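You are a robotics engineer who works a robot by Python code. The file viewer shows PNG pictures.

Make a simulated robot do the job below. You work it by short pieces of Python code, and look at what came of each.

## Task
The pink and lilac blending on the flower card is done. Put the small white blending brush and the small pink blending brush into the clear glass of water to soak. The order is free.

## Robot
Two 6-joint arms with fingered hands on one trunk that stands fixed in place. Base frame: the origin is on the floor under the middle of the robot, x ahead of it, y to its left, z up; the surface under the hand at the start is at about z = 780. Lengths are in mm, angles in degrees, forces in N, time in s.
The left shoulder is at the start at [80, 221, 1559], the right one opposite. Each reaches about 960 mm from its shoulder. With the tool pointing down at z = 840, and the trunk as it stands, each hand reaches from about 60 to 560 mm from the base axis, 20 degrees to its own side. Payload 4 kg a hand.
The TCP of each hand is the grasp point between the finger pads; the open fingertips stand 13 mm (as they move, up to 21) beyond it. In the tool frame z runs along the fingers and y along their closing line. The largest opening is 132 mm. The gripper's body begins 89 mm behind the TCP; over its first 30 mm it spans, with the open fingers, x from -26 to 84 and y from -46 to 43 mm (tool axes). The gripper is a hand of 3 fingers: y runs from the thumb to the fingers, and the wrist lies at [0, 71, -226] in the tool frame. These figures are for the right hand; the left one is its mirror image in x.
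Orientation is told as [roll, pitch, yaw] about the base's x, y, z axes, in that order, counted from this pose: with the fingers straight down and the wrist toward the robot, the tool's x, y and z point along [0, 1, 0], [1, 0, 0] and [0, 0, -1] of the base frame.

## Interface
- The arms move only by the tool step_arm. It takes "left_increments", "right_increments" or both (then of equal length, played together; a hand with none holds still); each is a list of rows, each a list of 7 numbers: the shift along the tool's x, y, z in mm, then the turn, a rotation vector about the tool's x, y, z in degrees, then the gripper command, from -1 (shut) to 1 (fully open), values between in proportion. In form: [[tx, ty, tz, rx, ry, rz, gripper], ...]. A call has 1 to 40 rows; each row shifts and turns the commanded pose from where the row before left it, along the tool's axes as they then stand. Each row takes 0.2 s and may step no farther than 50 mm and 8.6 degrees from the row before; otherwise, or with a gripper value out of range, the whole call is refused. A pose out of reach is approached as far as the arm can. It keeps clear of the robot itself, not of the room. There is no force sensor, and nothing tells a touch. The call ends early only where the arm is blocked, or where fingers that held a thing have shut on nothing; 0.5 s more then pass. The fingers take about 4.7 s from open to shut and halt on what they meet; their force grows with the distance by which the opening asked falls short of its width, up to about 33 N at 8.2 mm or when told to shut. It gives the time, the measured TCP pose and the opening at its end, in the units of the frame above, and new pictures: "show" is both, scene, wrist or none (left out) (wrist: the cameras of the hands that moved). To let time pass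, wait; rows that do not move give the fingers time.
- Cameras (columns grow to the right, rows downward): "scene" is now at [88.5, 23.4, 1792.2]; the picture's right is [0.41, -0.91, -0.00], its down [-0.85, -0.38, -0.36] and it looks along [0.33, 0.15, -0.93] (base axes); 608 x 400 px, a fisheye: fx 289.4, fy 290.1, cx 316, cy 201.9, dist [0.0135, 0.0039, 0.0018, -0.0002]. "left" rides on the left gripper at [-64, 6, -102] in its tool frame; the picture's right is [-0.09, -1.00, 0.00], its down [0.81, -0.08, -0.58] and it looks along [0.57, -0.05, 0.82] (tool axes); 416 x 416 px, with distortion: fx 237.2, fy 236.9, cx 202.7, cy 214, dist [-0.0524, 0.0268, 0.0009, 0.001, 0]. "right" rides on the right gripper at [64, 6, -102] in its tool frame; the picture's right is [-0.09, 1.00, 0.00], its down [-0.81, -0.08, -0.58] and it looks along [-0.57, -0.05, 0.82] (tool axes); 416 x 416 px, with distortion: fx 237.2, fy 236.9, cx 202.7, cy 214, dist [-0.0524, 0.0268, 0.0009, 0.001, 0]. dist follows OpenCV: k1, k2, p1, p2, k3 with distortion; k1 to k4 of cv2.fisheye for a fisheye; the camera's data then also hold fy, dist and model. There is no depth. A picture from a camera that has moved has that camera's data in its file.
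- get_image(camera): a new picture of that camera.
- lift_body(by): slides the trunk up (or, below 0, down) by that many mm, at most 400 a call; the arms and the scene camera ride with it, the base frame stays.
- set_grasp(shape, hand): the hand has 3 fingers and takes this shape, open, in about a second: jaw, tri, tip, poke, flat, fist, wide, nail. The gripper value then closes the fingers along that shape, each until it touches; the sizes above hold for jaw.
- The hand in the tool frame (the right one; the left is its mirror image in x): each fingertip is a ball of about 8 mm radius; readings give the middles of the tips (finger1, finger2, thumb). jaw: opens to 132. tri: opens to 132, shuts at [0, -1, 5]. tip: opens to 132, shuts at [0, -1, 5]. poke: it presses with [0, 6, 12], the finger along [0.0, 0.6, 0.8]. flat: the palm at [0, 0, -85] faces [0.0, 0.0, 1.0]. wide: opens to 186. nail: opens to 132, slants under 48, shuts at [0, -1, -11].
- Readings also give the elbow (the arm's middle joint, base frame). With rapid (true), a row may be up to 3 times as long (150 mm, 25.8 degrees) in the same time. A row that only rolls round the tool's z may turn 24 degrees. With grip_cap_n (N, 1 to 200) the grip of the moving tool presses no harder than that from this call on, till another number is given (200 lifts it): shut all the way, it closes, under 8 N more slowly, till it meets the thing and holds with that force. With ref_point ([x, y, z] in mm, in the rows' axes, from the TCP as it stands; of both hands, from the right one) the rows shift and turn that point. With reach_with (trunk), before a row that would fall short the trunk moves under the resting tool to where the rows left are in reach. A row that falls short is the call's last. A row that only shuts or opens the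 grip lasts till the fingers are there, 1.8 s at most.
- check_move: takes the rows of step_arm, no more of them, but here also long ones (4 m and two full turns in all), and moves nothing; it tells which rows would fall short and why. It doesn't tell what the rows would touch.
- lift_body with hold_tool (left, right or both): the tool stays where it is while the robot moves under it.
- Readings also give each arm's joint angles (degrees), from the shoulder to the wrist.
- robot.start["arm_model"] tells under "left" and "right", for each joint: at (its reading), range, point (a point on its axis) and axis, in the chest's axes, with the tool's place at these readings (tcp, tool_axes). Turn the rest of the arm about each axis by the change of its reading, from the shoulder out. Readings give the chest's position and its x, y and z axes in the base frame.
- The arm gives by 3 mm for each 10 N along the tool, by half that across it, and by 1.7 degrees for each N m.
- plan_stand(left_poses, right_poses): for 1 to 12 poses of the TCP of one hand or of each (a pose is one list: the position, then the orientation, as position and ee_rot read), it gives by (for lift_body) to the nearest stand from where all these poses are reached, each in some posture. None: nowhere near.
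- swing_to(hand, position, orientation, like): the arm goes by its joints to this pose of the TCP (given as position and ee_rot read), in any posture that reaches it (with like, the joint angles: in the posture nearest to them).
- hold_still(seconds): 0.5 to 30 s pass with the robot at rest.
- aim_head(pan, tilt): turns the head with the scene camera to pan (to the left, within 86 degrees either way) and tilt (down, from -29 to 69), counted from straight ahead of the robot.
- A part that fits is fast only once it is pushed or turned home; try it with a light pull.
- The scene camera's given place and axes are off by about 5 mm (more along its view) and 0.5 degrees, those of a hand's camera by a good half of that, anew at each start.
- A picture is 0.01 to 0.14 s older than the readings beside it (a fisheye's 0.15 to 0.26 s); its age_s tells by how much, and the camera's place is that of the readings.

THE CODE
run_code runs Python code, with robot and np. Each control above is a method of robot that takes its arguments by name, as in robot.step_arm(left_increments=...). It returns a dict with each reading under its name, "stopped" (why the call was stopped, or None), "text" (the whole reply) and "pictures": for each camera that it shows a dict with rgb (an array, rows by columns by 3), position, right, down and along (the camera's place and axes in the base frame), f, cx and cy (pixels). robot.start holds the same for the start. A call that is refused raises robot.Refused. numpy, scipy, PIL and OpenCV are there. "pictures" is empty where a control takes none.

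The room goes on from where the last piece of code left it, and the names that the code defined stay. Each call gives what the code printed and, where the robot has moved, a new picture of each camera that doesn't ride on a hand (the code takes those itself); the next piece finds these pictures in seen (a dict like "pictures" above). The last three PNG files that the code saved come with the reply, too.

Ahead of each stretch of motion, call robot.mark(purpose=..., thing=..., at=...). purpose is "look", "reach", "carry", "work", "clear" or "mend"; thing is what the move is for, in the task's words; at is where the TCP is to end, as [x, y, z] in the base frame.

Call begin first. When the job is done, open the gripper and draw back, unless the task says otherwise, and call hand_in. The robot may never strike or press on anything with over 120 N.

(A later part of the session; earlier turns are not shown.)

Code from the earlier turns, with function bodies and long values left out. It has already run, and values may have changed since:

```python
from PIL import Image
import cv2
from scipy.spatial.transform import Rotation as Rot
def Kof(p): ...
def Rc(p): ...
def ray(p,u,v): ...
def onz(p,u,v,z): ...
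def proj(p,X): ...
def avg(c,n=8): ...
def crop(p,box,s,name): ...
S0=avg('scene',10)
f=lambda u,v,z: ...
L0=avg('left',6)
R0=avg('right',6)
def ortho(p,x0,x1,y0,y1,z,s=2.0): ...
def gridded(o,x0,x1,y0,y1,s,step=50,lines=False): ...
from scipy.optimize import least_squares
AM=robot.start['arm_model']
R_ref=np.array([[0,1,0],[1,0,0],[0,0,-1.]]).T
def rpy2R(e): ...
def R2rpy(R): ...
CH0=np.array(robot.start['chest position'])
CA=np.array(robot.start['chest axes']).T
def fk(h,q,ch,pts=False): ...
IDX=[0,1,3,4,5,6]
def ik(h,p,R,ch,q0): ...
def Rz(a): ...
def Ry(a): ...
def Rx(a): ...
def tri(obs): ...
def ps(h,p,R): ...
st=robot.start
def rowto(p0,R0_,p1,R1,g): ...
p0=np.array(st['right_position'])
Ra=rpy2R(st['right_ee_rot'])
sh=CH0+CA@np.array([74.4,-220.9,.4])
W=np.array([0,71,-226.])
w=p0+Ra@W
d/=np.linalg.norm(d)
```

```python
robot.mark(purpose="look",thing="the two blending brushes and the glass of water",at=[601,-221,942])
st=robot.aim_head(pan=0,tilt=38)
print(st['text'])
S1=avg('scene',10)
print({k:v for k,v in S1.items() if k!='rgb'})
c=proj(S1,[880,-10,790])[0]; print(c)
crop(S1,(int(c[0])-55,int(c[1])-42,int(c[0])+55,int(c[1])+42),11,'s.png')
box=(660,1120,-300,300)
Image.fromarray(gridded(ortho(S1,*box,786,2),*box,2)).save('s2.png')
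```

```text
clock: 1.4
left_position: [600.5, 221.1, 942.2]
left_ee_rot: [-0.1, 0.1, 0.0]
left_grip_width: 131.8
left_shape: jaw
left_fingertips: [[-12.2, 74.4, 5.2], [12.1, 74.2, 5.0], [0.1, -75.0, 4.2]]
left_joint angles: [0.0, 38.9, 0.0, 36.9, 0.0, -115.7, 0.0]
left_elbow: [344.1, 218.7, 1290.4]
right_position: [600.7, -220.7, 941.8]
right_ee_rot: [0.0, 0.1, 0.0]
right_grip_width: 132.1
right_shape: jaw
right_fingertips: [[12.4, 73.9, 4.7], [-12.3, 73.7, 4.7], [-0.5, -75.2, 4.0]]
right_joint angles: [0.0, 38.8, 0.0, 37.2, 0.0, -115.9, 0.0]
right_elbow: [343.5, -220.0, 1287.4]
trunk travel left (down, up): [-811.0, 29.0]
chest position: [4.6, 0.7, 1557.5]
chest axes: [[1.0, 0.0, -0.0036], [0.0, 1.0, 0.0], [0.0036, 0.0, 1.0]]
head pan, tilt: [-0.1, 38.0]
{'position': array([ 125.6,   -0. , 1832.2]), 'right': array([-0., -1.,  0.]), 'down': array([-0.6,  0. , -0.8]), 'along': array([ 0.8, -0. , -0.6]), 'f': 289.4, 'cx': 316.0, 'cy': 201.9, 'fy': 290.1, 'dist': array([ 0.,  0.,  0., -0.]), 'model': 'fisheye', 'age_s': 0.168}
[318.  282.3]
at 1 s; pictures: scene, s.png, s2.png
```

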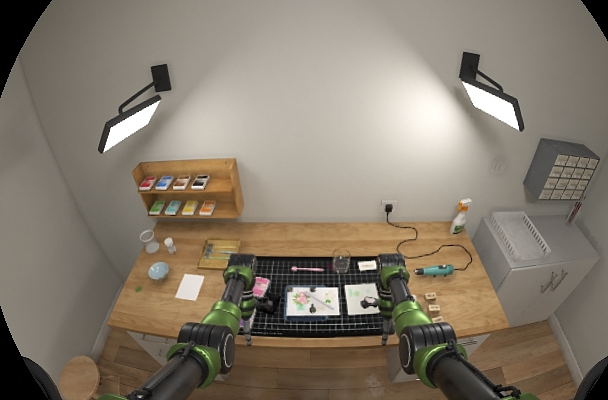

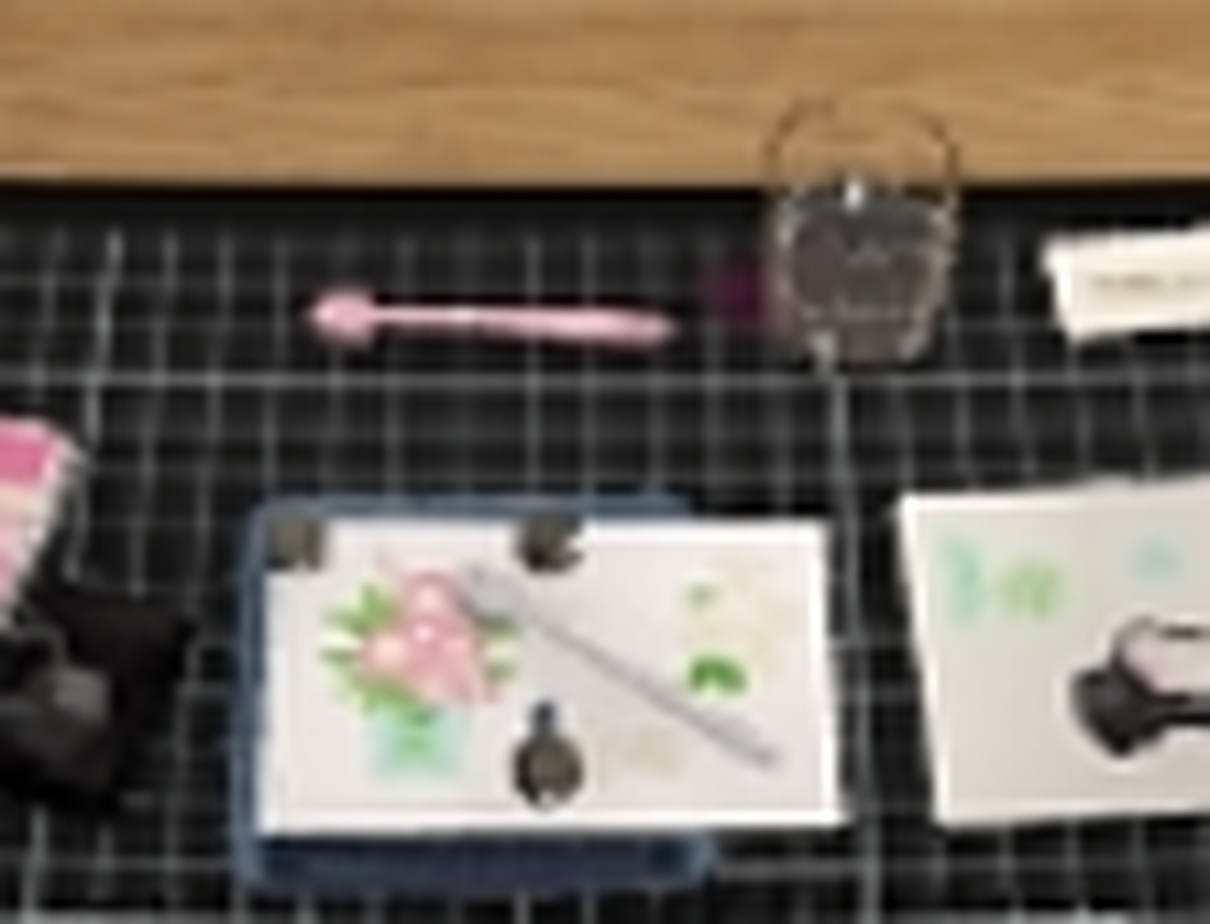

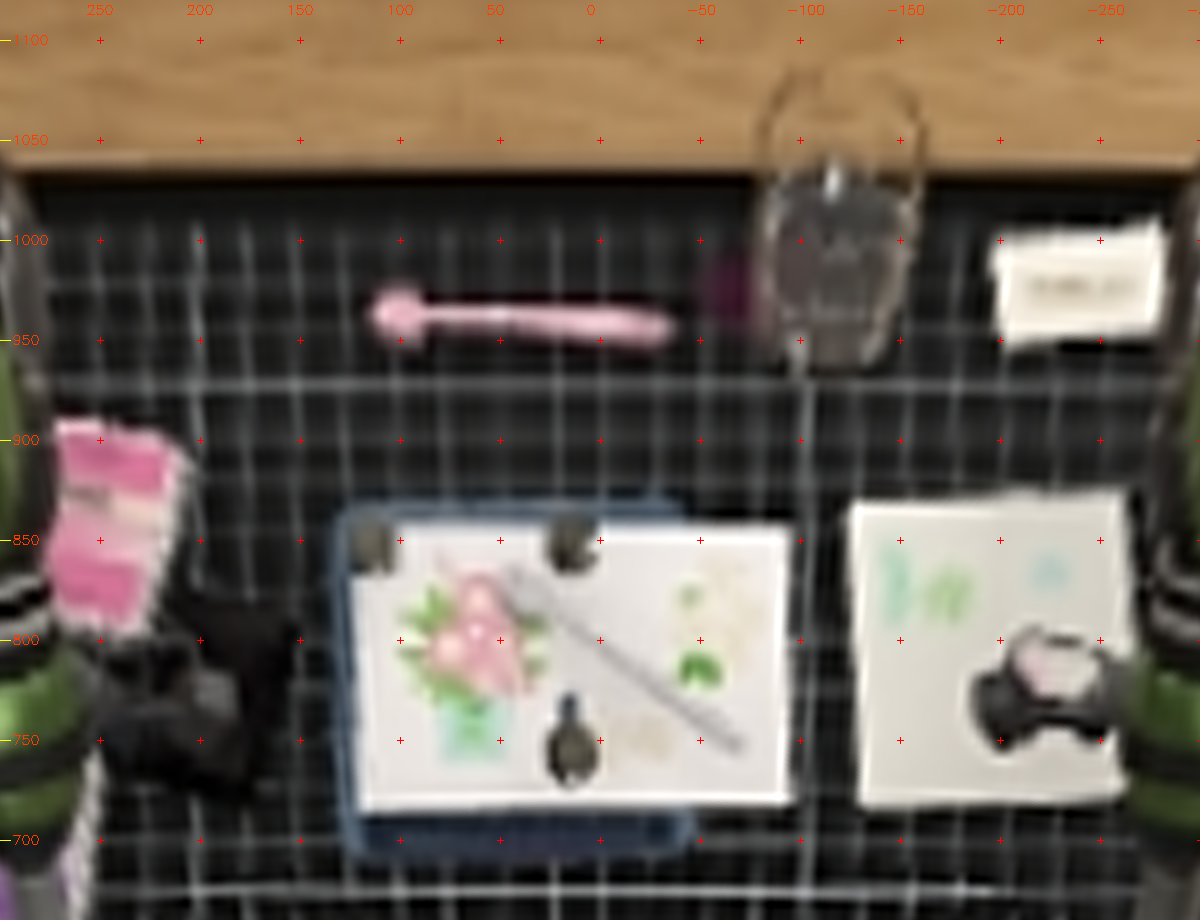

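```python
from scipy.spatial.transform import Slerp
def pose(h,s=None):
    s=s or st; return np.array(s[h+'_position'],float),rpy2R(s[h+'_ee_rot'])
def ease(n):
    t=np.arange(1,n+1)/n; return t*t*(3-2*t)
def rows_from(p0,R0_,path):
    rows=[]
    for p,R,g in path:
        rows.append(rowto(p0,R0_,p,R,g)); p0,R0_=p,R
    return rows
def stats(rows):
    a=np.array(rows); return len(a),round(np.linalg.norm(a[:,:3],axis=1).max(),1),round(np.linalg.norm(a[:,3:6],axis=1).max(),1)
def simik(h,path,q,ch,every=3):
    for i,(p,R,g) in enumerate(path):
        q,e=ik(h,p,R,ch,q)
        if i%every==0 or i==len(path)-1 or e>2: print(i,p,q[IDX],round(e,1))
    return q
def turnpath(h,w1,yaw,tilt,n):
    p0,Ra=pose(h); w0=p0+Ra@W; out=[]
    for s in ease(n):
        R=Ry(-tilt*s-12*np.sin(np.pi*s**0.6))@Rz(yaw*s)@Ra
        out.append((w0+(np.array(w1)-w0)*s-R@W,R,1.0))
    return out
pr=turnpath('right',[665,-170,1180],146,0,30)
pl=turnpath('left',[660,270,1175],-182,25,30)
pl=turnpath('left',[660,270,1175],-182,25,34); pr=turnpath('right',[665,-170,1180],146,0,34)
for h,pa in (('right',pr),('left',pl)):
    q=simik(h,pa,st[h+'_joint angles'],CH0)
    for dz in range(-100,-701,-100):
        q,e=ik(h,pa[-1][0],pa[-1][1],CH0+[0,0,dz],q); print('  dz',dz,q[IDX],round(e,1),fk(h,q,CH0+[0,0,dz],True)[2][3])
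rr=rows_from(*pose('right'),pr); rl=rows_from(*pose('left'),pl)
print(stats(rr),stats(rl))
print(robot.check_move(left_increments=rl,right_increments=rr)['text'])
```

```text
0 [ 604.8 -221.   940.6] [   0.    41.2   32.4   -0.3 -112.6   -0.4] 0.0
3 [ 621.3 -225.7  936.8] [  -0.1   41.    32.8   -3.7 -108.6   -5.4] 0.0
6 [ 638.4 -234.8  935.3] [  -0.5   40.7   33.5  -10.3 -104.2  -14.5] 0.0
9 [ 654.5 -246.3  936.7] [ -1.   40.3  34.5 -18.9 -99.3 -26.5] 0.0
12 [ 669.7 -256.9  940.8] [ -1.5  39.9  35.6 -28.  -93.3 -40.2] 0.0
15 [ 684.5 -263.1  946.2] [ -2.2  39.4  36.7 -36.  -86.  -54.9] 0.0
18 [ 698.4 -262.1  951.1] [ -2.8  39.   37.7 -41.4 -77.5 -70. ] 0.0
21 [ 710.2 -253.7  954.1] [ -3.5  38.7  38.5 -43.3 -68.6 -85.2] 0.0
24 [ 718.3 -240.1  955.1] [ -4.   38.4  39.3 -41.7 -60.6 -99.8] 0.0
27 [ 722.6 -225.6  954.9] [  -4.5   38.2   39.8  -37.8  -54.5 -113. ] 0.0
30 [ 724.  -214.3  954.4] [  -4.8   38.1   40.2  -33.7  -51.  -122.7] 0.0
33 [ 724.2 -209.9  954.1] [  -4.9   38.1   40.3  -32.   -49.8 -126.4] 0.0
  dz -100 [  -4.9   34.7   63.2  -26.1  -66.9 -137.5] 0.0 [ 322.5 -199.5 1170.7]
  dz -200 [  -4.9   37.5   75.2  -24.2  -80.3 -144. ] 0.0 [ 336.2 -198.3 1083. ]
  dz -300 [  -4.9   43.8   81.4  -23.9  -91.8 -149.1] 0.0 [ 365.1 -195.8 1013.5]
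  dz -400 [  -4.9   52.9   82.7  -24.4 -101.3 -153.4] 0.0 [ 399.9 -192.9  961.8]
  dz -500 [  -4.9   64.1   79.3  -25.2 -108.3 -156.8] 0.0 [ 431.6 -190.2  927.9]
  dz -600 [  -4.9   77.    70.7  -25.9 -112.3 -158.8] 0.0 [ 451.6 -188.4  910.5]
  dz -700 [  -4.9   92.4   55.2  -25.9 -112.2 -158.7] 0.0 [ 450.7 -188.5  911.2]
0 [604.9 221.8 940.9] [   0.    41.    32.7   -0.3 -112.8   -0.5] 0.0
3 [624.9 231.6 936.2] [   0.2   40.9   33.1   -4.7 -107.7   -7. ] 0.0
6 [650.3 250.8 934. ] [   0.5   40.5   33.9  -13.1 -100.7  -18.6] 0.0
9 [679.4 275.2 936.9] [  1.   40.   34.9 -23.6 -91.5 -32.6] 0.0
12 [711.5 298.6 945.7] [  1.6  39.5  36.  -34.4 -79.6 -47.3] 0.0
15 [744.5 314.4 959.1] [  2.2  38.9  37.2 -43.8 -65.6 -62. ] 0.0
18 [774.7 318.4 973.7] [  2.8  38.4  38.3 -50.3 -50.3 -76.9] 0.0
21 [798.1 311.1 986.1] [  3.4  38.   39.2 -51.9 -35.  -93.7] 0.0
24 [812.6 297.1 994.4] [   4.    37.6   40.1  -44.   -22.  -116.8] 0.0
27 [818.9 282.4 998.6] [   4.4   37.3   40.7  -18.3  -14.3 -154.2] 0.0
29 [820.1 274.7 999.8] [   3.9   37.2   40.8   -6.   -13.  -172. ] 5.8
30 [ 820.2  271.8 1000.1] [   3.2   37.2   40.5   -7.9  -12.5 -172. ] 11.9
31 [ 820.2  269.7 1000.3] [   2.7   37.3   40.2   -9.4  -12.1 -172. ] 16.3
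32 [ 820.2  268.4 1000.4] [   2.4   37.4   40.   -10.3  -11.8 -172. ] 19.1
33 [ 820.1  267.9 1000.4] [   2.3   37.4   39.9  -10.6  -11.6 -172. ] 20.0
  dz -100 [   1.6   33.3   63.7   -9.4  -31.3 -172. ] 28.7 [ 316.6  228.  1165.1]
  dz -200 [   1.5   35.9   76.2   -8.   -46.3 -172. ] 34.9 [ 329.5  227.9 1076.1]
  dz -300 [   1.9   42.2   82.8   -6.   -59.3 -172. ] 39.6 [ 358.8  230.7 1005.3]
  dz -400 [   2.8   51.3   84.5   -3.4  -70.2 -172. ] 42.4 [395.1 236.6 952.9]
  dz -500 [   3.7   62.5   81.6   -0.6  -78.6 -172. ] 43.4 [428.4 244.1 918.1]
  dz -600 [   4.4   75.3   73.7    1.3  -83.5 -172. ] 43.3 [450.2 249.8 899.1]
  dz -700 [   4.5   90.1   59.6    1.6  -84.1 -172. ] 43.2 [452.8 250.5 896.2]
(34, np.float64(6.6), np.float64(6.5)) (34, np.float64(13.6), np.float64(8.0))
every row is in reach
left fingertips at the last pose, as now bent (base frame): [[753.0, 282.0, 966.0], [753.0, 258.0, 966.0], [887.0, 265.0, 1030.0]]
right fingertips at the last pose, as now bent (base frame): [[654.0, -179.0, 951.0], [667.0, -159.0, 951.0], [784.0, -252.0, 953.0]]
at 1 s; pictures: scene
```

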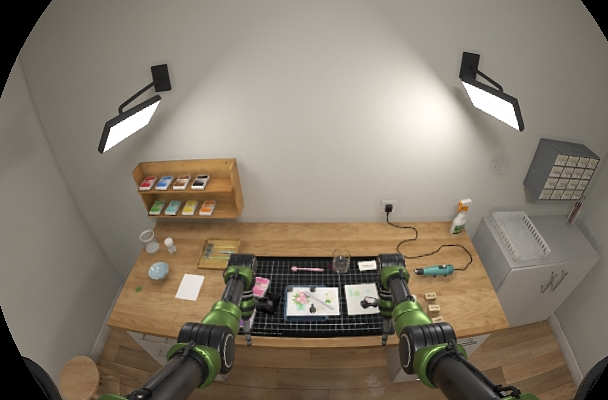

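```python
pl=turnpath('left',[665,250,1175],-152,22,30); pr=turnpath('right',[665,-170,1175],146,0,30)
ok=True
for h,pa in (('right',pr),('left',pl)):
    q=simik(h,pa,st[h+'_joint angles'],CH0,10)
    for dz in range(-200,-701,-200):
        q,e=ik(h,pa[-1][0],pa[-1][1],CH0+[0,0,dz],q); print('  dz',dz,q[IDX],round(e,1)); ok&=e<1
rr=rows_from(*pose('right'),pr); rl=rows_from(*pose('left'),pl)
print(stats(rr),stats(rl))
t=robot.check_move(left_increments=rl,right_increments=rr)['text']; print(t)
if ok and t.startswith('every row'):
    robot.mark(purpose="reach",thing="small white blending brush",at=[float(v) for v in pr[-1][0]])
    st=robot.step_arm(left_increments=rl,right_increments=rr)
    print(st['text']); print(pr[-1][0],R2rpy(pr[-1][1]),pl[-1][0],R2rpy(pl[-1][1]))
    LOG=[robot.start,st]
    R1=avg('right',5); L1=avg('left',5)
    crop(R1,(0,0,416,416),2.5,'r.png'); crop(L1,(0,0,416,416),2.5,'l.png')
```

```text
0 [ 605.5 -221.1  940.4] [   0.    41.2   32.4   -0.4 -112.5   -0.5] 0.0
10 [ 667.1 -255.3  938.4] [ -1.4  40.2  34.7 -26.4 -94.1 -37.4] 0.0
20 [ 715.5 -245.9  951. ] [ -3.8  39.   37.5 -43.  -62.8 -93.3] 0.0
29 [ 724.2 -209.9  949.1] [  -4.9   38.6   38.5  -32.6  -48.7 -125.5] 0.0
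  dz -200 [  -4.9   37.2   74.7  -24.3  -79.7 -143.7] 0.0
  dz -400 [  -4.9   52.4   82.7  -24.3 -100.9 -153.2] 0.0
  dz -600 [  -4.9   76.4   71.3  -25.9 -112.2 -158.7] 0.0
0 [605.6 221.8 940.7] [   0.    41.    32.7   -0.3 -112.6   -0.6] 0.0
10 [695.2 281.5 940.3] [  0.9  40.   34.9 -27.9 -86.5 -37.9] 0.0
20 [783.8 306.4 977.4] [  2.2  38.7  38.  -51.1 -44.  -86.3] 0.0
29 [807.9 283.9 989.1] [   2.8   38.2   39.2  -40.9  -23.7 -121. ] 0.0
  dz -200 [   2.8   37.    75.1  -18.9  -54.6 -148.2] 0.0
  dz -400 [   2.8   52.3   83.1  -15.7  -76.8 -155.8] 0.0
  dz -600 [   2.8   76.2   71.7  -15.3  -88.9 -159.1] 0.0
(30, np.float64(7.5), np.float64(7.3)) (30, np.float64(12.8), np.float64(7.6))
every row is in reach
left fingertips at the last pose, as now bent (base frame): [[742.0, 259.0, 959.0], [752.0, 238.0, 963.0], [869.0, 319.0, 1012.0]]
right fingertips at the last pose, as now bent (base frame): [[654.0, -179.0, 946.0], [667.0, -159.0, 946.0], [784.0, -252.0, 948.0]]
clock: 8.7
left_position: [806.2, 283.7, 990.6]
left_ee_rot: [10.7, 19.6, -150.2]
left_grip_width: 131.8
left_shape: jaw
left_fingertips: [[-12.2, 74.4, 5.2], [12.1, 74.2, 5.0], [0.1, -75.0, 4.2]]
left_joint angles: [2.9, 35.5, 0.0, 44.6, -37.6, -25.4, -124.8]
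left_elbow: [327.6, 231.1, 1275.1]
right_position: [722.1, -209.1, 950.9]
right_ee_rot: [0.1, 0.3, 145.9]
right_grip_width: 132.1
right_shape: jaw
right_fingertips: [[12.4, 73.9, 4.7], [-12.3, 73.7, 4.7], [-0.5, -75.2, 4.0]]
right_joint angles: [-5.1, 36.0, 0.0, 43.7, -31.9, -50.8, -126.7]
right_elbow: [328.8, -200.6, 1278.7]
left joints allow a turn about the tool's z of: [10.0, -40.0]
right joints allow a turn about the tool's z of: [30.0, -30.0]
trunk travel left (down, up): [-811.0, 29.0]
chest position: [4.5, 0.9, 1557.5]
chest axes: [[1.0, 0.0, -0.0035], [0.0, 1.0, -0.0002], [0.0035, 0.0002, 1.0]]
head pan, tilt: [-0.1, 38.0]
[ 724.2 -209.9  949.1] [  0.    0.1 146. ] [807.9 283.9 989.1] [  10.6   19.4 -150.1]
at 9 s; pictures: scene, r.png, l.png
```

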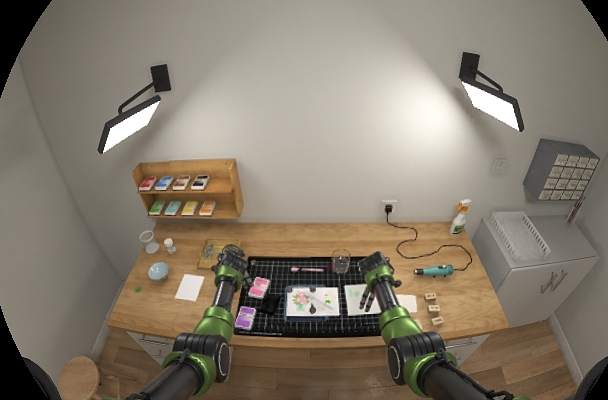

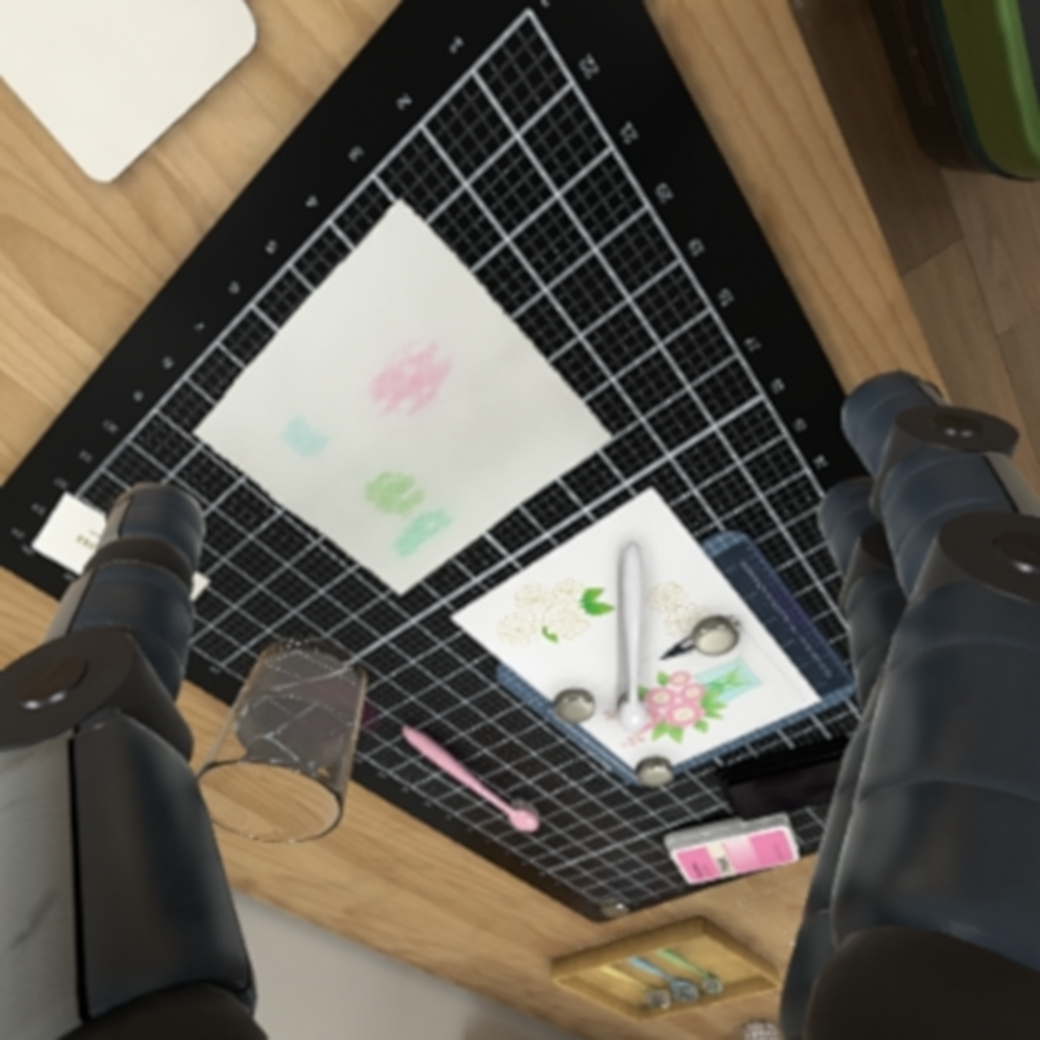

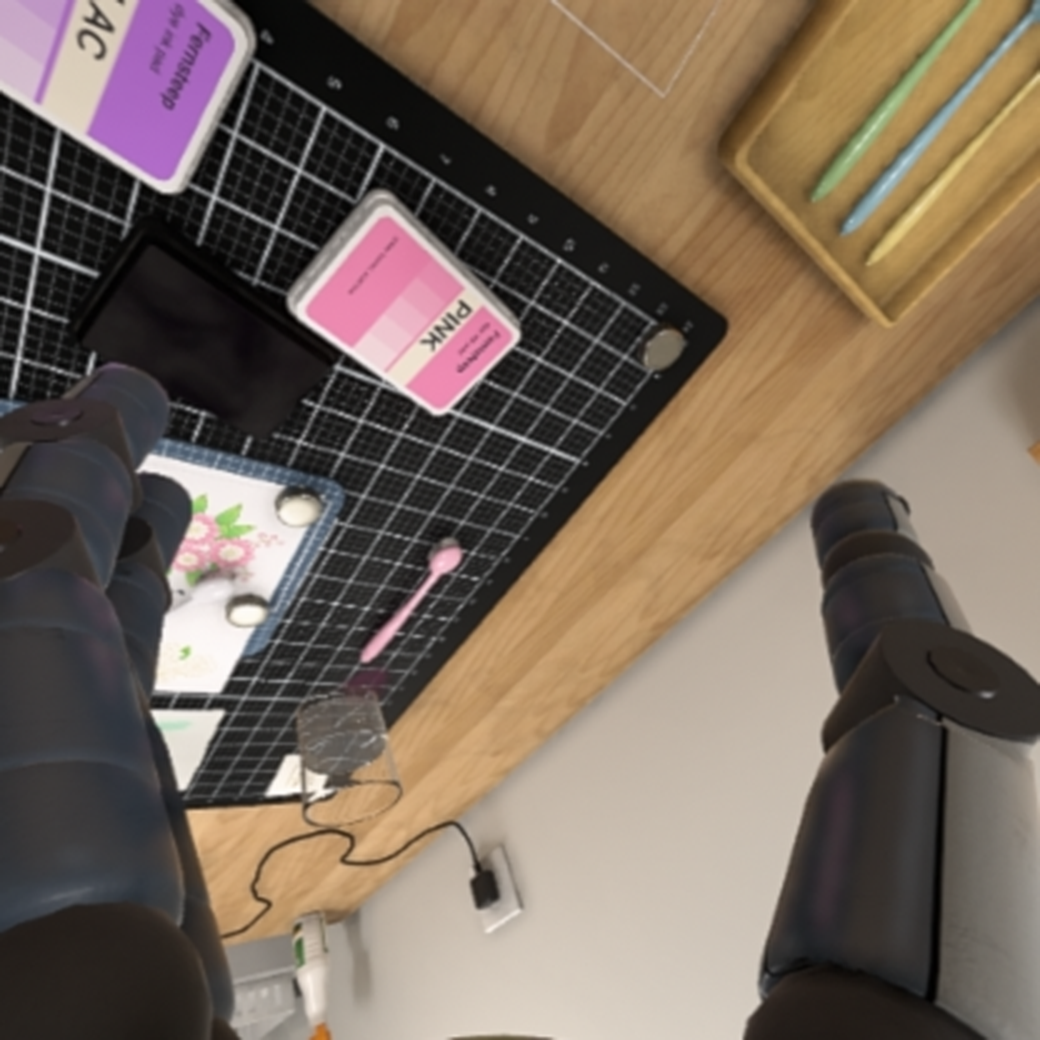

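```python
from scipy.ndimage import map_coordinates
PITCH=25.4
def matpts(m,ij):  # m: x0,y0,z,yaw ; ij in grid units (i along x, j along -y)
    ij=np.atleast_2d(ij); loc=np.c_[ij[:,0]*PITCH,-(ij[:,1]-11.5)*PITCH,np.zeros(len(ij))]
    return loc@Rz(m[3]).T+np.array(m[:3])
def adj(p,c):
    q=dict(p); R=Rc(p); U,_,V=np.linalg.svd(R); R=U@V
    q['position']=np.array(p['position'])+R@c[:3]; R2=R@Rot.from_rotvec(c[3:6],degrees=True).as_matrix()
    q['right'],q['down'],q['along']=R2.T; return q
SA=[(i,j+f,0,1) for i in range(15) for j in range(23) for f in (.37,.63)]+[(i+f,j,1,0) for i in range(14) for j in range(24) for f in (.37,.63)]
SA=np.array(SA,float)
def detect(p,m,rad=4):
    g=p['rgb'].astype(float).mean(2); X=matpts(m,SA[:,:2]); Xc=(X-p['position'])@Rc(p)
    uv=proj(p,X); uv2=proj(p,matpts(m,SA[:,:2]+.05*SA[:,2:])); uv3=proj(p,matpts(m,SA[:,:2]+SA[:,[3,2]]))
    H,Wd=g.shape; out=[]
    for k in range(len(SA)):
        if Xc[k,2]<30 or np.hypot(*Xc[k,:2])>1.3*Xc[k,2] or not(8<uv[k,0]<Wd-8 and 8<uv[k,1]<H-8): continue
        t=uv2[k]-uv[k]; t/=np.linalg.norm(t); n=np.array([-t[1],t[0]]); sp=abs((uv3[k]-uv[k])@n)
        if sp<6: continue
        r=min(rad,sp*.3); e=r+max(2,sp*.1); s=np.arange(-e,e+.01,.25)
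        pr_=np.mean([map_coordinates(g,[uv[k,1]+s*n[1]+a*t[1],uv[k,0]+s*n[0]+a*t[0]],order=1) for a in (-1,0,1)],0)
        i=pr_.argmax()
        if abs(s[i])>r or max(pr_[0],pr_[-1])>65 or pr_[i]-max(pr_[0],pr_[-1])<25: continue
        th=(pr_[i]+np.median(pr_))/2; w=np.clip(pr_-th,0,None)*(abs(s-s[i])<3)
        out.append((SA[k,0],SA[k,1],*(uv[k]+n*(w@s/w.sum())),*n))
    return np.array(out)
def lres(p,m,D): return ((proj(p,matpts(m,D[:,:2]))-D[:,2:4])*D[:,4:6]).sum(1)
VIEWS=[('left',L0),('right',R0),('left',L1),('right',R1)]
xc=np.r_[657,10,786,0,np.zeros(12)]
def calib(xc,rads=(6,4,2.5)):
    cam=lambda x,h:x[4:10] if h=='left' else x[10:16]
    for rad in rads:
        Ds=[detect(adj(p,cam(xc,h)),xc[:4],rad) for h,p in VIEWS]
        def res(x): return np.concatenate([lres(adj(p,cam(x,h)),x[:4],D) for (h,p),D in zip(VIEWS,Ds) if len(D)]+[x[4:]/np.array([2,2,3,.3,.3,.3]*2)*1.5])
        s=least_squares(res,xc,loss='soft_l1',f_scale=.7); xc=s.x
    print([len(D) for D in Ds],[round(float(np.median(abs(lres(adj(p,cam(xc,h)),xc[:4],D)))),2) for (h,p),D in zip(VIEWS,Ds) if len(D)],np.round(xc,2).tolist())
    return xc
xc=calib(xc)
def fix(h,p): return adj(p,xc[4:10] if h=='left' else xc[10:16])
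def snap(h,p,verbose=True):
    q=fix(h,p); c=np.zeros(6)
    for rad in (4,2):
        D=detect(adj(q,c),xc[:4],rad)
        s=least_squares(lambda c:np.r_[lres(adj(q,c),xc[:4],D),c/np.array([2,2,2,.4,.4,.4])*.4],c,loss='soft_l1',f_scale=.4); c=s.x
    o=adj(q,c)
    if verbose: print('snap',len(D),round(float(np.median(abs(s.fun))),2),o['position']-q['position'],np.round(c[3:],2).tolist())
    return o
L1s=snap('left',L1); R1s=snap('right',R1); snap('left',L0); snap('right',R0)
crop(R1,(150,205,310,345),7.5,'r.png'); crop(L1,(105,205,205,340),8,'l.png'); crop(R1,(70,245,170,345),10,'s.png')
for s_ in LOG:
    for h in ('left','right'):
        p,R=fk(h,s_[h+'_joint angles'],np.array(s_['chest position'])); d=np.array(s_[h+'_position'])-p; print(h,d,R.T@d)
```

```text
[71, 60, 323, 363] [0.14, 0.2, 0.06, 0.06] [655.83, 11.81, 787.78, 0.02, 0.5, 2.24, 1.95, 0.2, 0.1, 0.03, -0.07, 0.19, 1.75, -0.2, 0.04, -0.18]
snap 333 0.05 [-0.3  0.2 -0.4] [-0.07, 0.03, 0.05]
snap 380 0.04 [-0.2 -0.2 -0.2] [-0.05, 0.01, -0.03]
snap 71 0.05 [ 0.1 -0.2  1. ] [-0.04, 0.09, -0.02]
snap 60 0.06 [ 0.1 -0.1  0.4] [0.0, -0.06, 0.02]
left [ 5.3 -0.5 -0.8] [-0.5  5.3  0.8]
right [ 5.7 -0.6 -1.3] [-0.6  5.7  1.3]
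left [ 5.2 -1.3 -3. ] [ 2.8 -2.6  4.8]
right [ 4.3 -0.3 -2.1] [-2.2 -3.8  2.1]
at 9 s; pictures: r.png, l.png, s.png
```

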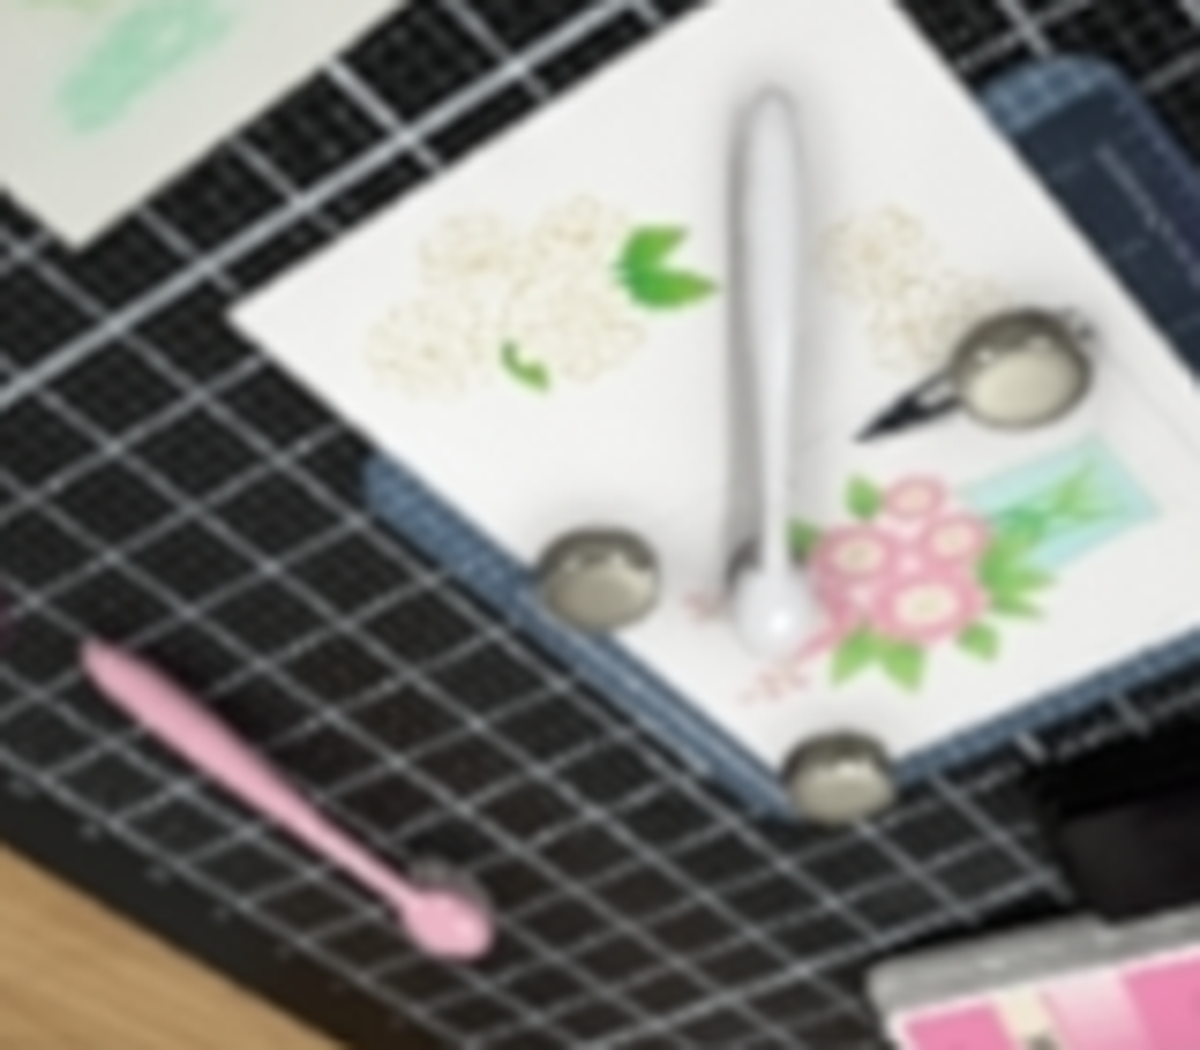

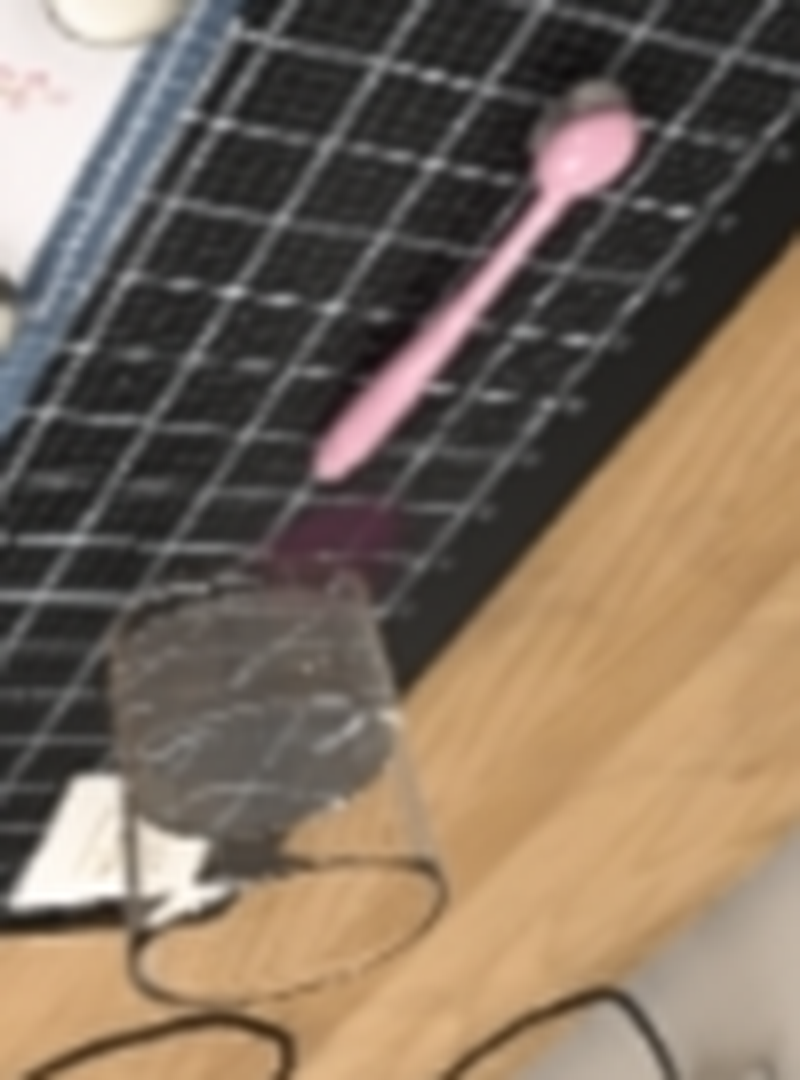

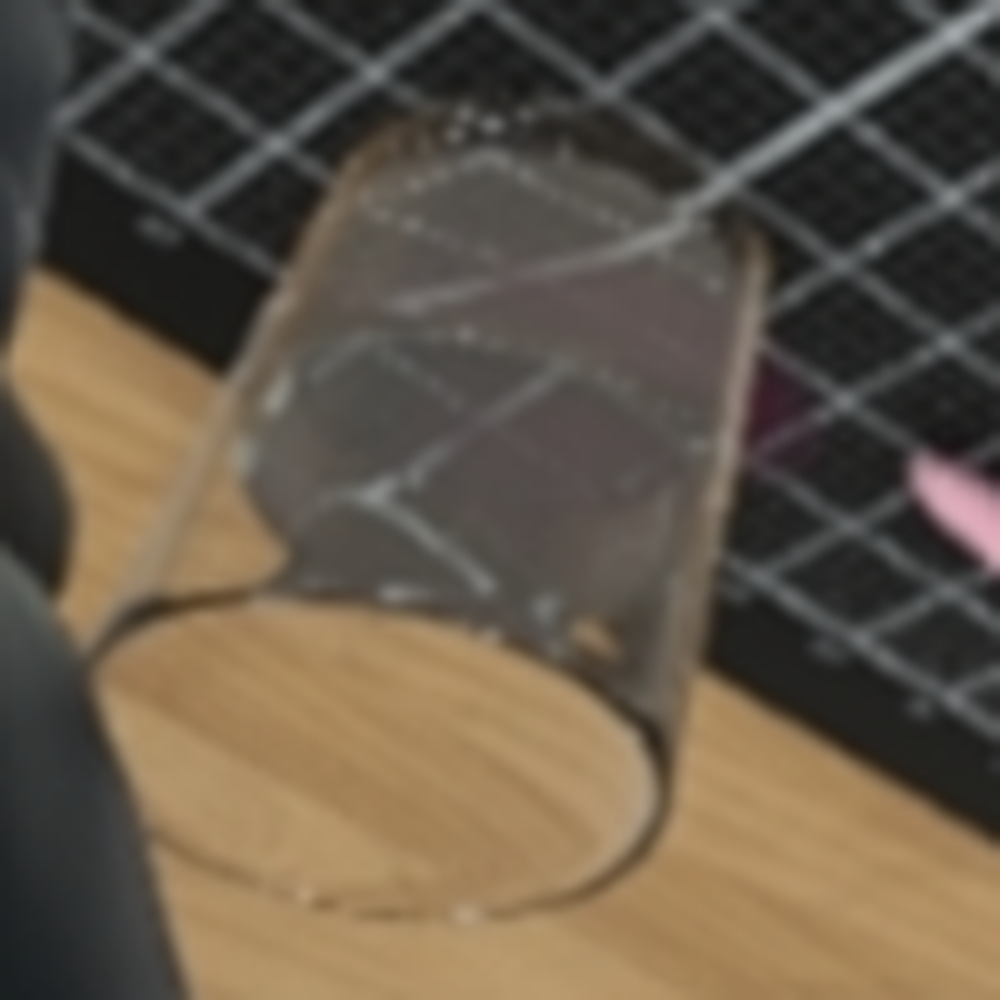

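```python
def px(box,s,u,v): return (box[0]+(u+.5)/s-.5,box[1]+(v+.5)/s-.5)
r_=lambda u,v:(R1s,*px((150,205),7.5,u,v)); l_=lambda u,v:(L1s,*px((105,205),8,u,v)); g_=lambda u,v:(R1s,*px((70,245),10,u,v))
lf=lambda u,v:(L1s,*px((0,0),2.5,u,v))
print('pink head',tri([r_(448,924),l_(587,152)]))
print('pink end',tri([r_(92,655),l_(326,470)]))
print('pink neck',tri([r_(403,897),l_(556,198)]))
print('card corner far right',tri([r_(226,317),lf(220,692)]))
print('magnet mid top',tri([r_(601,588),lf(247,613)]))
print('magnet left top',tri([r_(840,790),lf(297,510)]))
rim=[g_(*a) for a in [(110,635),(160,607),(230,597),(350,600),(450,616),(560,660),(640,720),(665,790),(640,855),(570,900),(470,914),(380,915),(290,897),(180,850)]]+[l_(*a) for a in [(137,960),(150,990),(200,1004),(280,997),(350,972),(410,940),(441,900),(420,868),(360,860),(300,865)]]
def rres(x):
    o=[]
    for p,u,v in rim:
        a=np.linspace(0,2*np.pi,721); uv=proj(p,np.c_[x[0]+x[3]*np.cos(a),x[1]+x[3]*np.sin(a),a*0+x[2]])
        i=np.linalg.norm(uv[:-1]-[u,v],axis=1).argmin(); t=uv[i+1]-uv[i]; t/=np.linalg.norm(t); d=uv[i]-[u,v]; o.append(t[0]*d[1]-t[1]*d[0])
    return o
s=least_squares(rres,[962,-112,880,38],diff_step=1e-4); G=s.x; print('rim',G,s.fun)
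def circ(c,r,n=90): a=np.linspace(0,2*np.pi,n); return np.c_[c[0]+r*np.cos(a),c[1]+r*np.sin(a),a*0+c[2]]
def over(p,box,s,name,curves):
    im=np.array(Image.fromarray(p['rgb']).crop(box).resize((int((box[2]-box[0])*s),int((box[3]-box[1])*s)),Image.LANCZOS))
    for k,X in enumerate(curves):
        for u,v in (proj(p,X)-box[:2]+.5)*s-.5:
            if abs(u)<5000 and abs(v)<5000: cv2.circle(im,(int(round(u)),int(round(v))),2,[(255,0,0),(0,255,0),(0,120,255),(255,255,0)][k%4],-1)
    Image.fromarray(im).save(name)
over(R1s,(70,245,170,345),10,'s.png',[circ(G[:3],G[3]),circ([G[0],G[1],788],32),circ([G[0],G[1],838],33)])
print('white end',onz(*r_(772,90),794),'white head',onz(*r_(775,612),810))
box=(690,1030,-170,150)
Image.fromarray(gridded(ortho(R1s,*box,797,3.5),*box,3.5)).save('r.png')
crop(L1,(55,195,145,285),11,'l.png')
```

```text
pink head (array([958.4,  99.8, 801.1]), [array([ 0.1, -0.1]), array([0.1, 0.1])])
pink end (array([959.3, -33.1, 792.4]), [array([ 0.1, -0.1]), array([0.1, 0.1])])
pink neck (array([960.3,  83.3, 800. ]), [array([ 0.1, -0.1]), array([0.1, 0.1])])
card corner far right (array([862.7, -92.1, 791.1]), [array([ 0.1, -0.1]), array([0.1, 0. ])])
magnet mid top (array([848.7,  14.8, 798.7]), [array([-0.1,  0.1]), array([-0.1, -0. ])])
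magnet left top (array([846.3, 112.8, 800.1]), [array([ 0.2, -0.2]), array([0.3, 0.2])])
rim [ 969.6 -110.   879.4   39.4] [-0.1 -0.4  0.2  0.4 -0.  -0.3 -0.6  0.1  0.2 -0.2  0.1 -0.3 -0.3 -0.1
  0.4  0.5 -0.1 -0.4  0.   0.   0.5  0.3  0.  -0.4]
white end [747.9 -73.3 794. ] white head [816.9  32.4 810. ]
at 9 s; pictures: s.png, r.png, l.png
```

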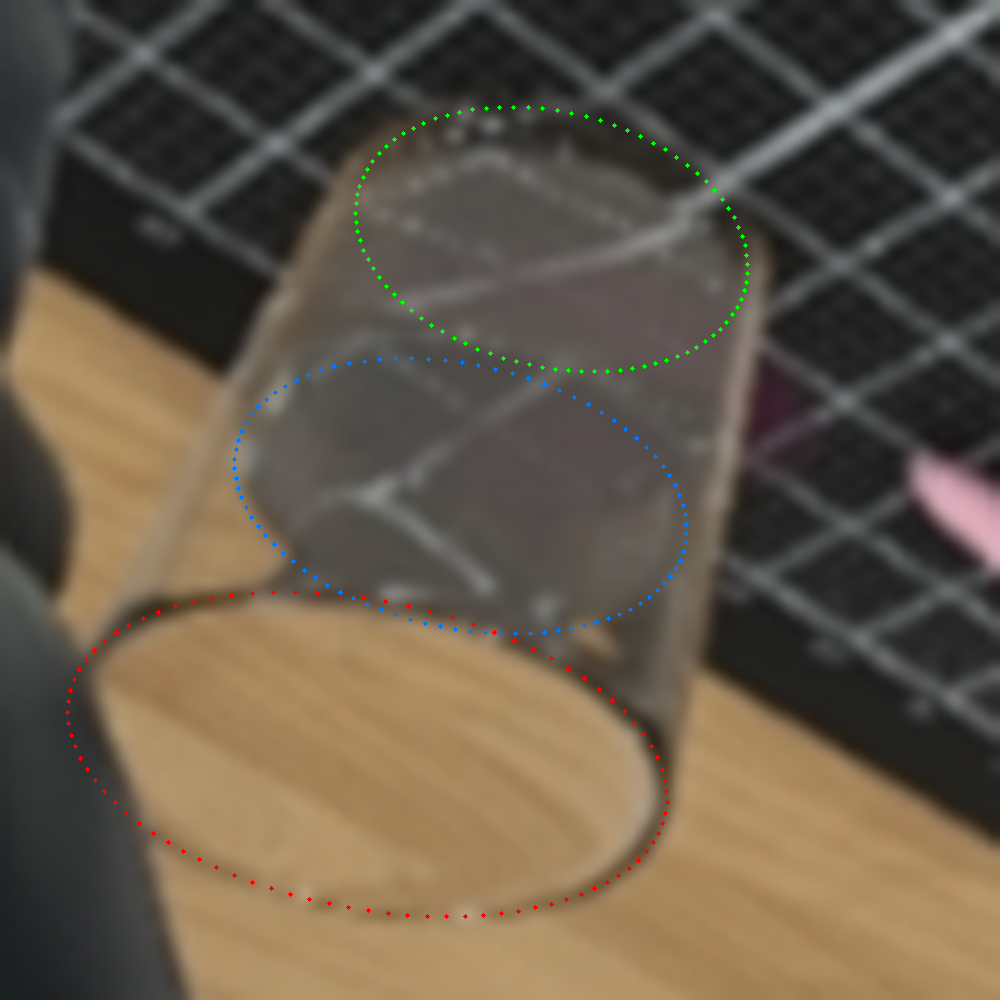

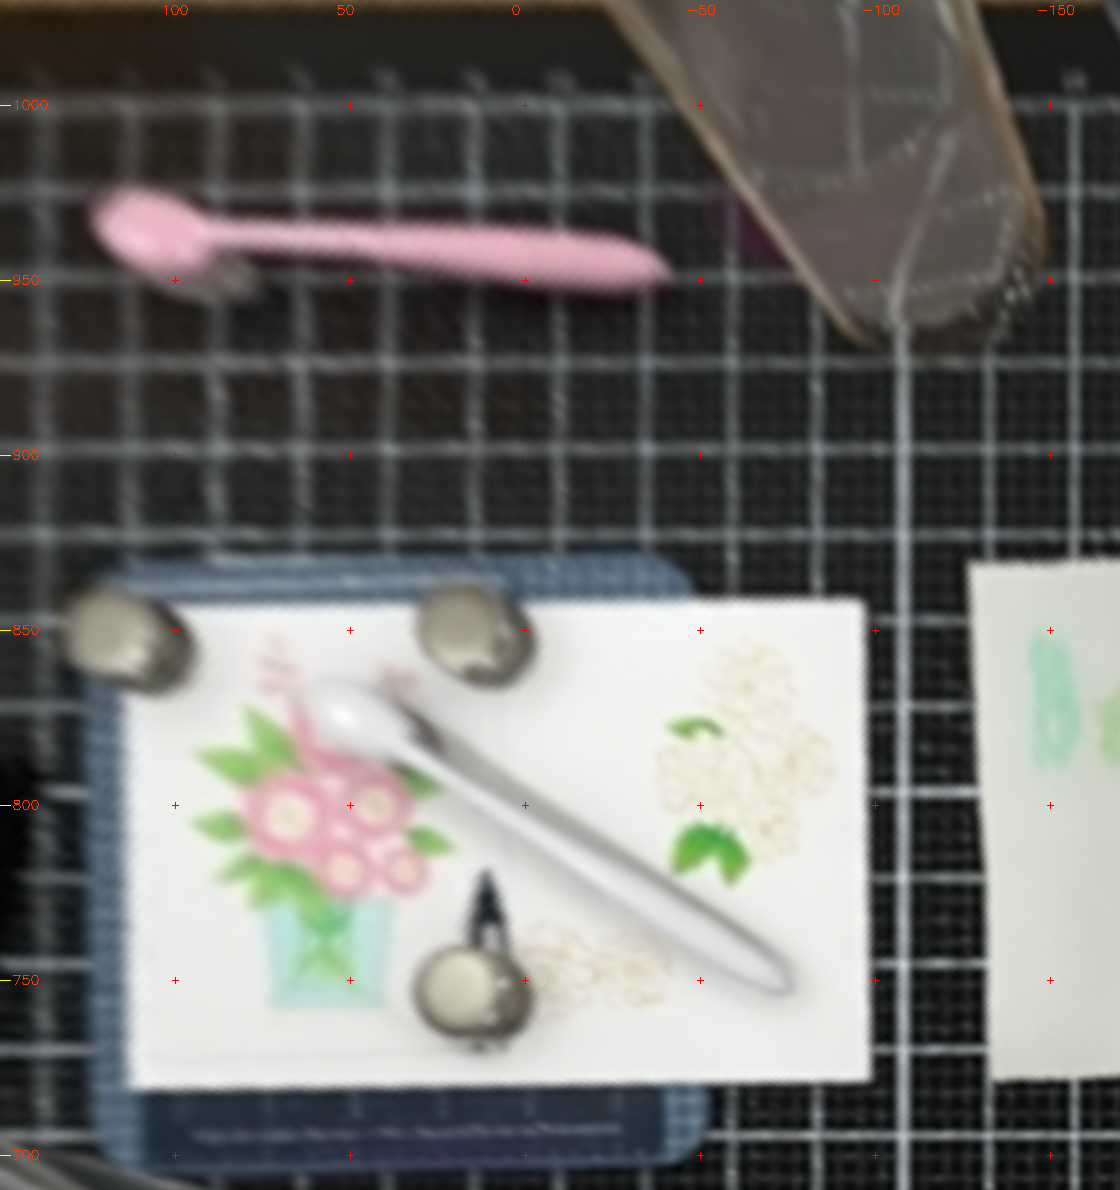

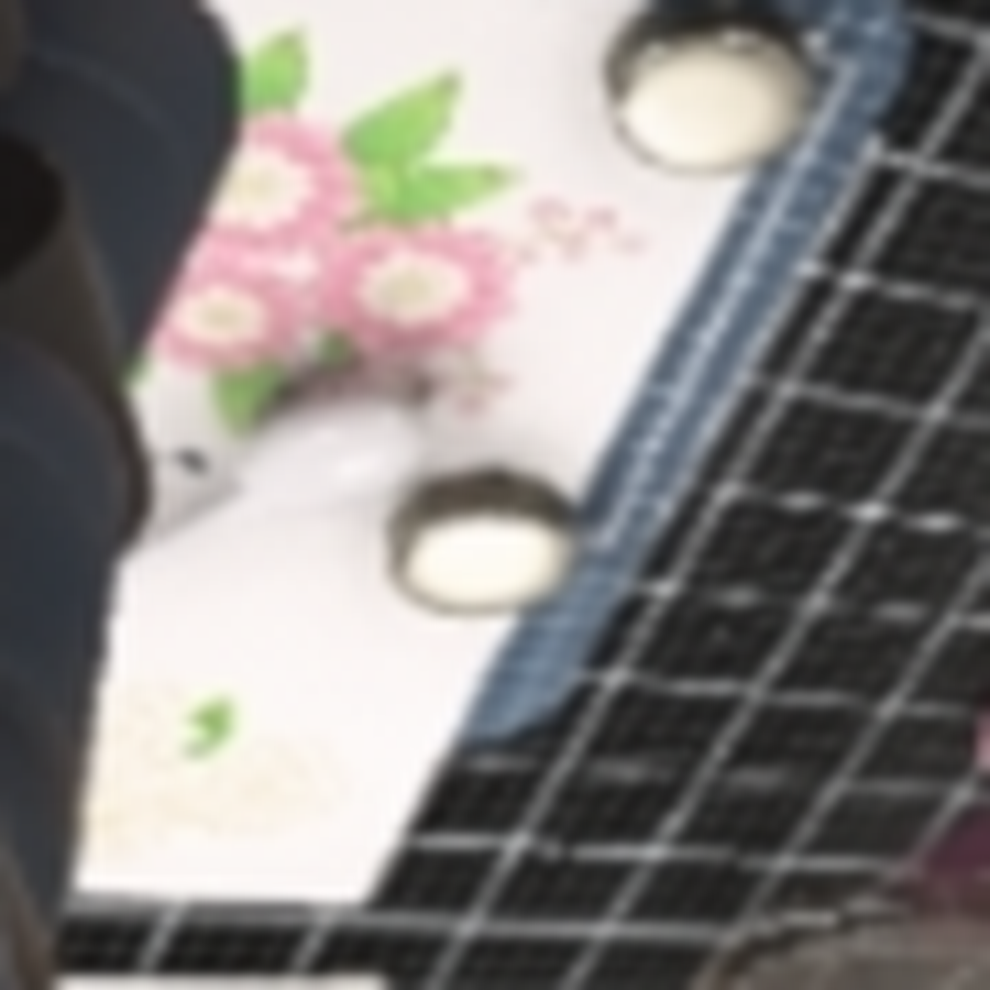

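```python
robot.mark(purpose="reach",thing="small white blending brush",at=[722,-209,951])
st=robot.lift_body(by=-390,hold_tool='both'); print(st['text']); LOG.append(st)
if not st['stopped'] and st['right_position'][2]>920 and st['left_position'][2]>950:
    st=robot.lift_body(by=-195,hold_tool='both'); print(st['text']); LOG.append(st)
S2=avg('scene',8)
c=proj(S2,[880,-10,810])[0]; print(c)
crop(S2,(int(c[0])-100,int(c[1])-70,int(c[0])+140,int(c[1])+70),5,'s.png')
```

```text
clock: 14.9
left_position: [805.2, 283.8, 991.7]
left_ee_rot: [10.6, 19.5, -150.1]
left_grip_width: 131.8
left_shape: jaw
left_fingertips: [[-12.2, 74.4, 5.2], [12.1, 74.2, 5.0], [0.1, -75.0, 4.2]]
left_joint angles: [2.9, 50.4, 0.0, 85.6, -15.6, -77.1, -156.0]
left_elbow: [392.6, 236.8, 961.9]
right_position: [722.1, -210.3, 953.6]
right_ee_rot: [0.1, 0.3, 145.9]
right_grip_width: 132.1
right_shape: jaw
right_fingertips: [[12.4, 73.9, 4.7], [-12.3, 73.7, 4.7], [-0.5, -75.2, 4.0]]
right_joint angles: [-5.0, 50.7, 0.0, 85.1, -24.7, -101.1, -153.3]
right_elbow: [393.3, -194.0, 961.2]
trunk travel left (down, up): [-421.0, 419.0]
chest position: [4.5, 1.0, 1170.6]
chest axes: [[1.0, 0.0, -0.0041], [0.0, 1.0, -0.0002], [0.0041, 0.0002, 1.0]]
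head pan, tilt: [-0.1, 38.0]
clock: 18.6
left_position: [805.3, 284.1, 992.0]
left_ee_rot: [10.6, 19.5, -150.1]
left_grip_width: 131.8
left_shape: jaw
left_fingertips: [[-12.2, 74.4, 5.2], [12.1, 74.2, 5.0], [0.1, -75.0, 4.2]]
left_joint angles: [2.9, 73.8, 0.0, 75.5, -15.1, -89.9, -159.5]
left_elbow: [449.9, 238.3, 906.8]
right_position: [721.3, -209.9, 952.8]
right_ee_rot: [0.1, 0.3, 145.9]
right_grip_width: 132.1
right_shape: jaw
right_fingertips: [[12.4, 73.9, 4.7], [-12.3, 73.7, 4.7], [-0.5, -75.2, 4.0]]
right_joint angles: [-5.0, 73.9, 0.0, 75.2, -26.4, -113.1, -159.3]
right_elbow: [449.2, -188.0, 907.4]
trunk travel left (down, up): [-226.0, 614.0]
chest position: [3.5, 0.1, 974.5]
chest axes: [[1.0, 0.0, -0.0042], [0.0, 1.0, -0.0003], [0.0042, 0.0003, 1.0]]
head pan, tilt: [-0.1, 38.0]
[318.9 160.5]
at 19 s; pictures: scene, s.png
```

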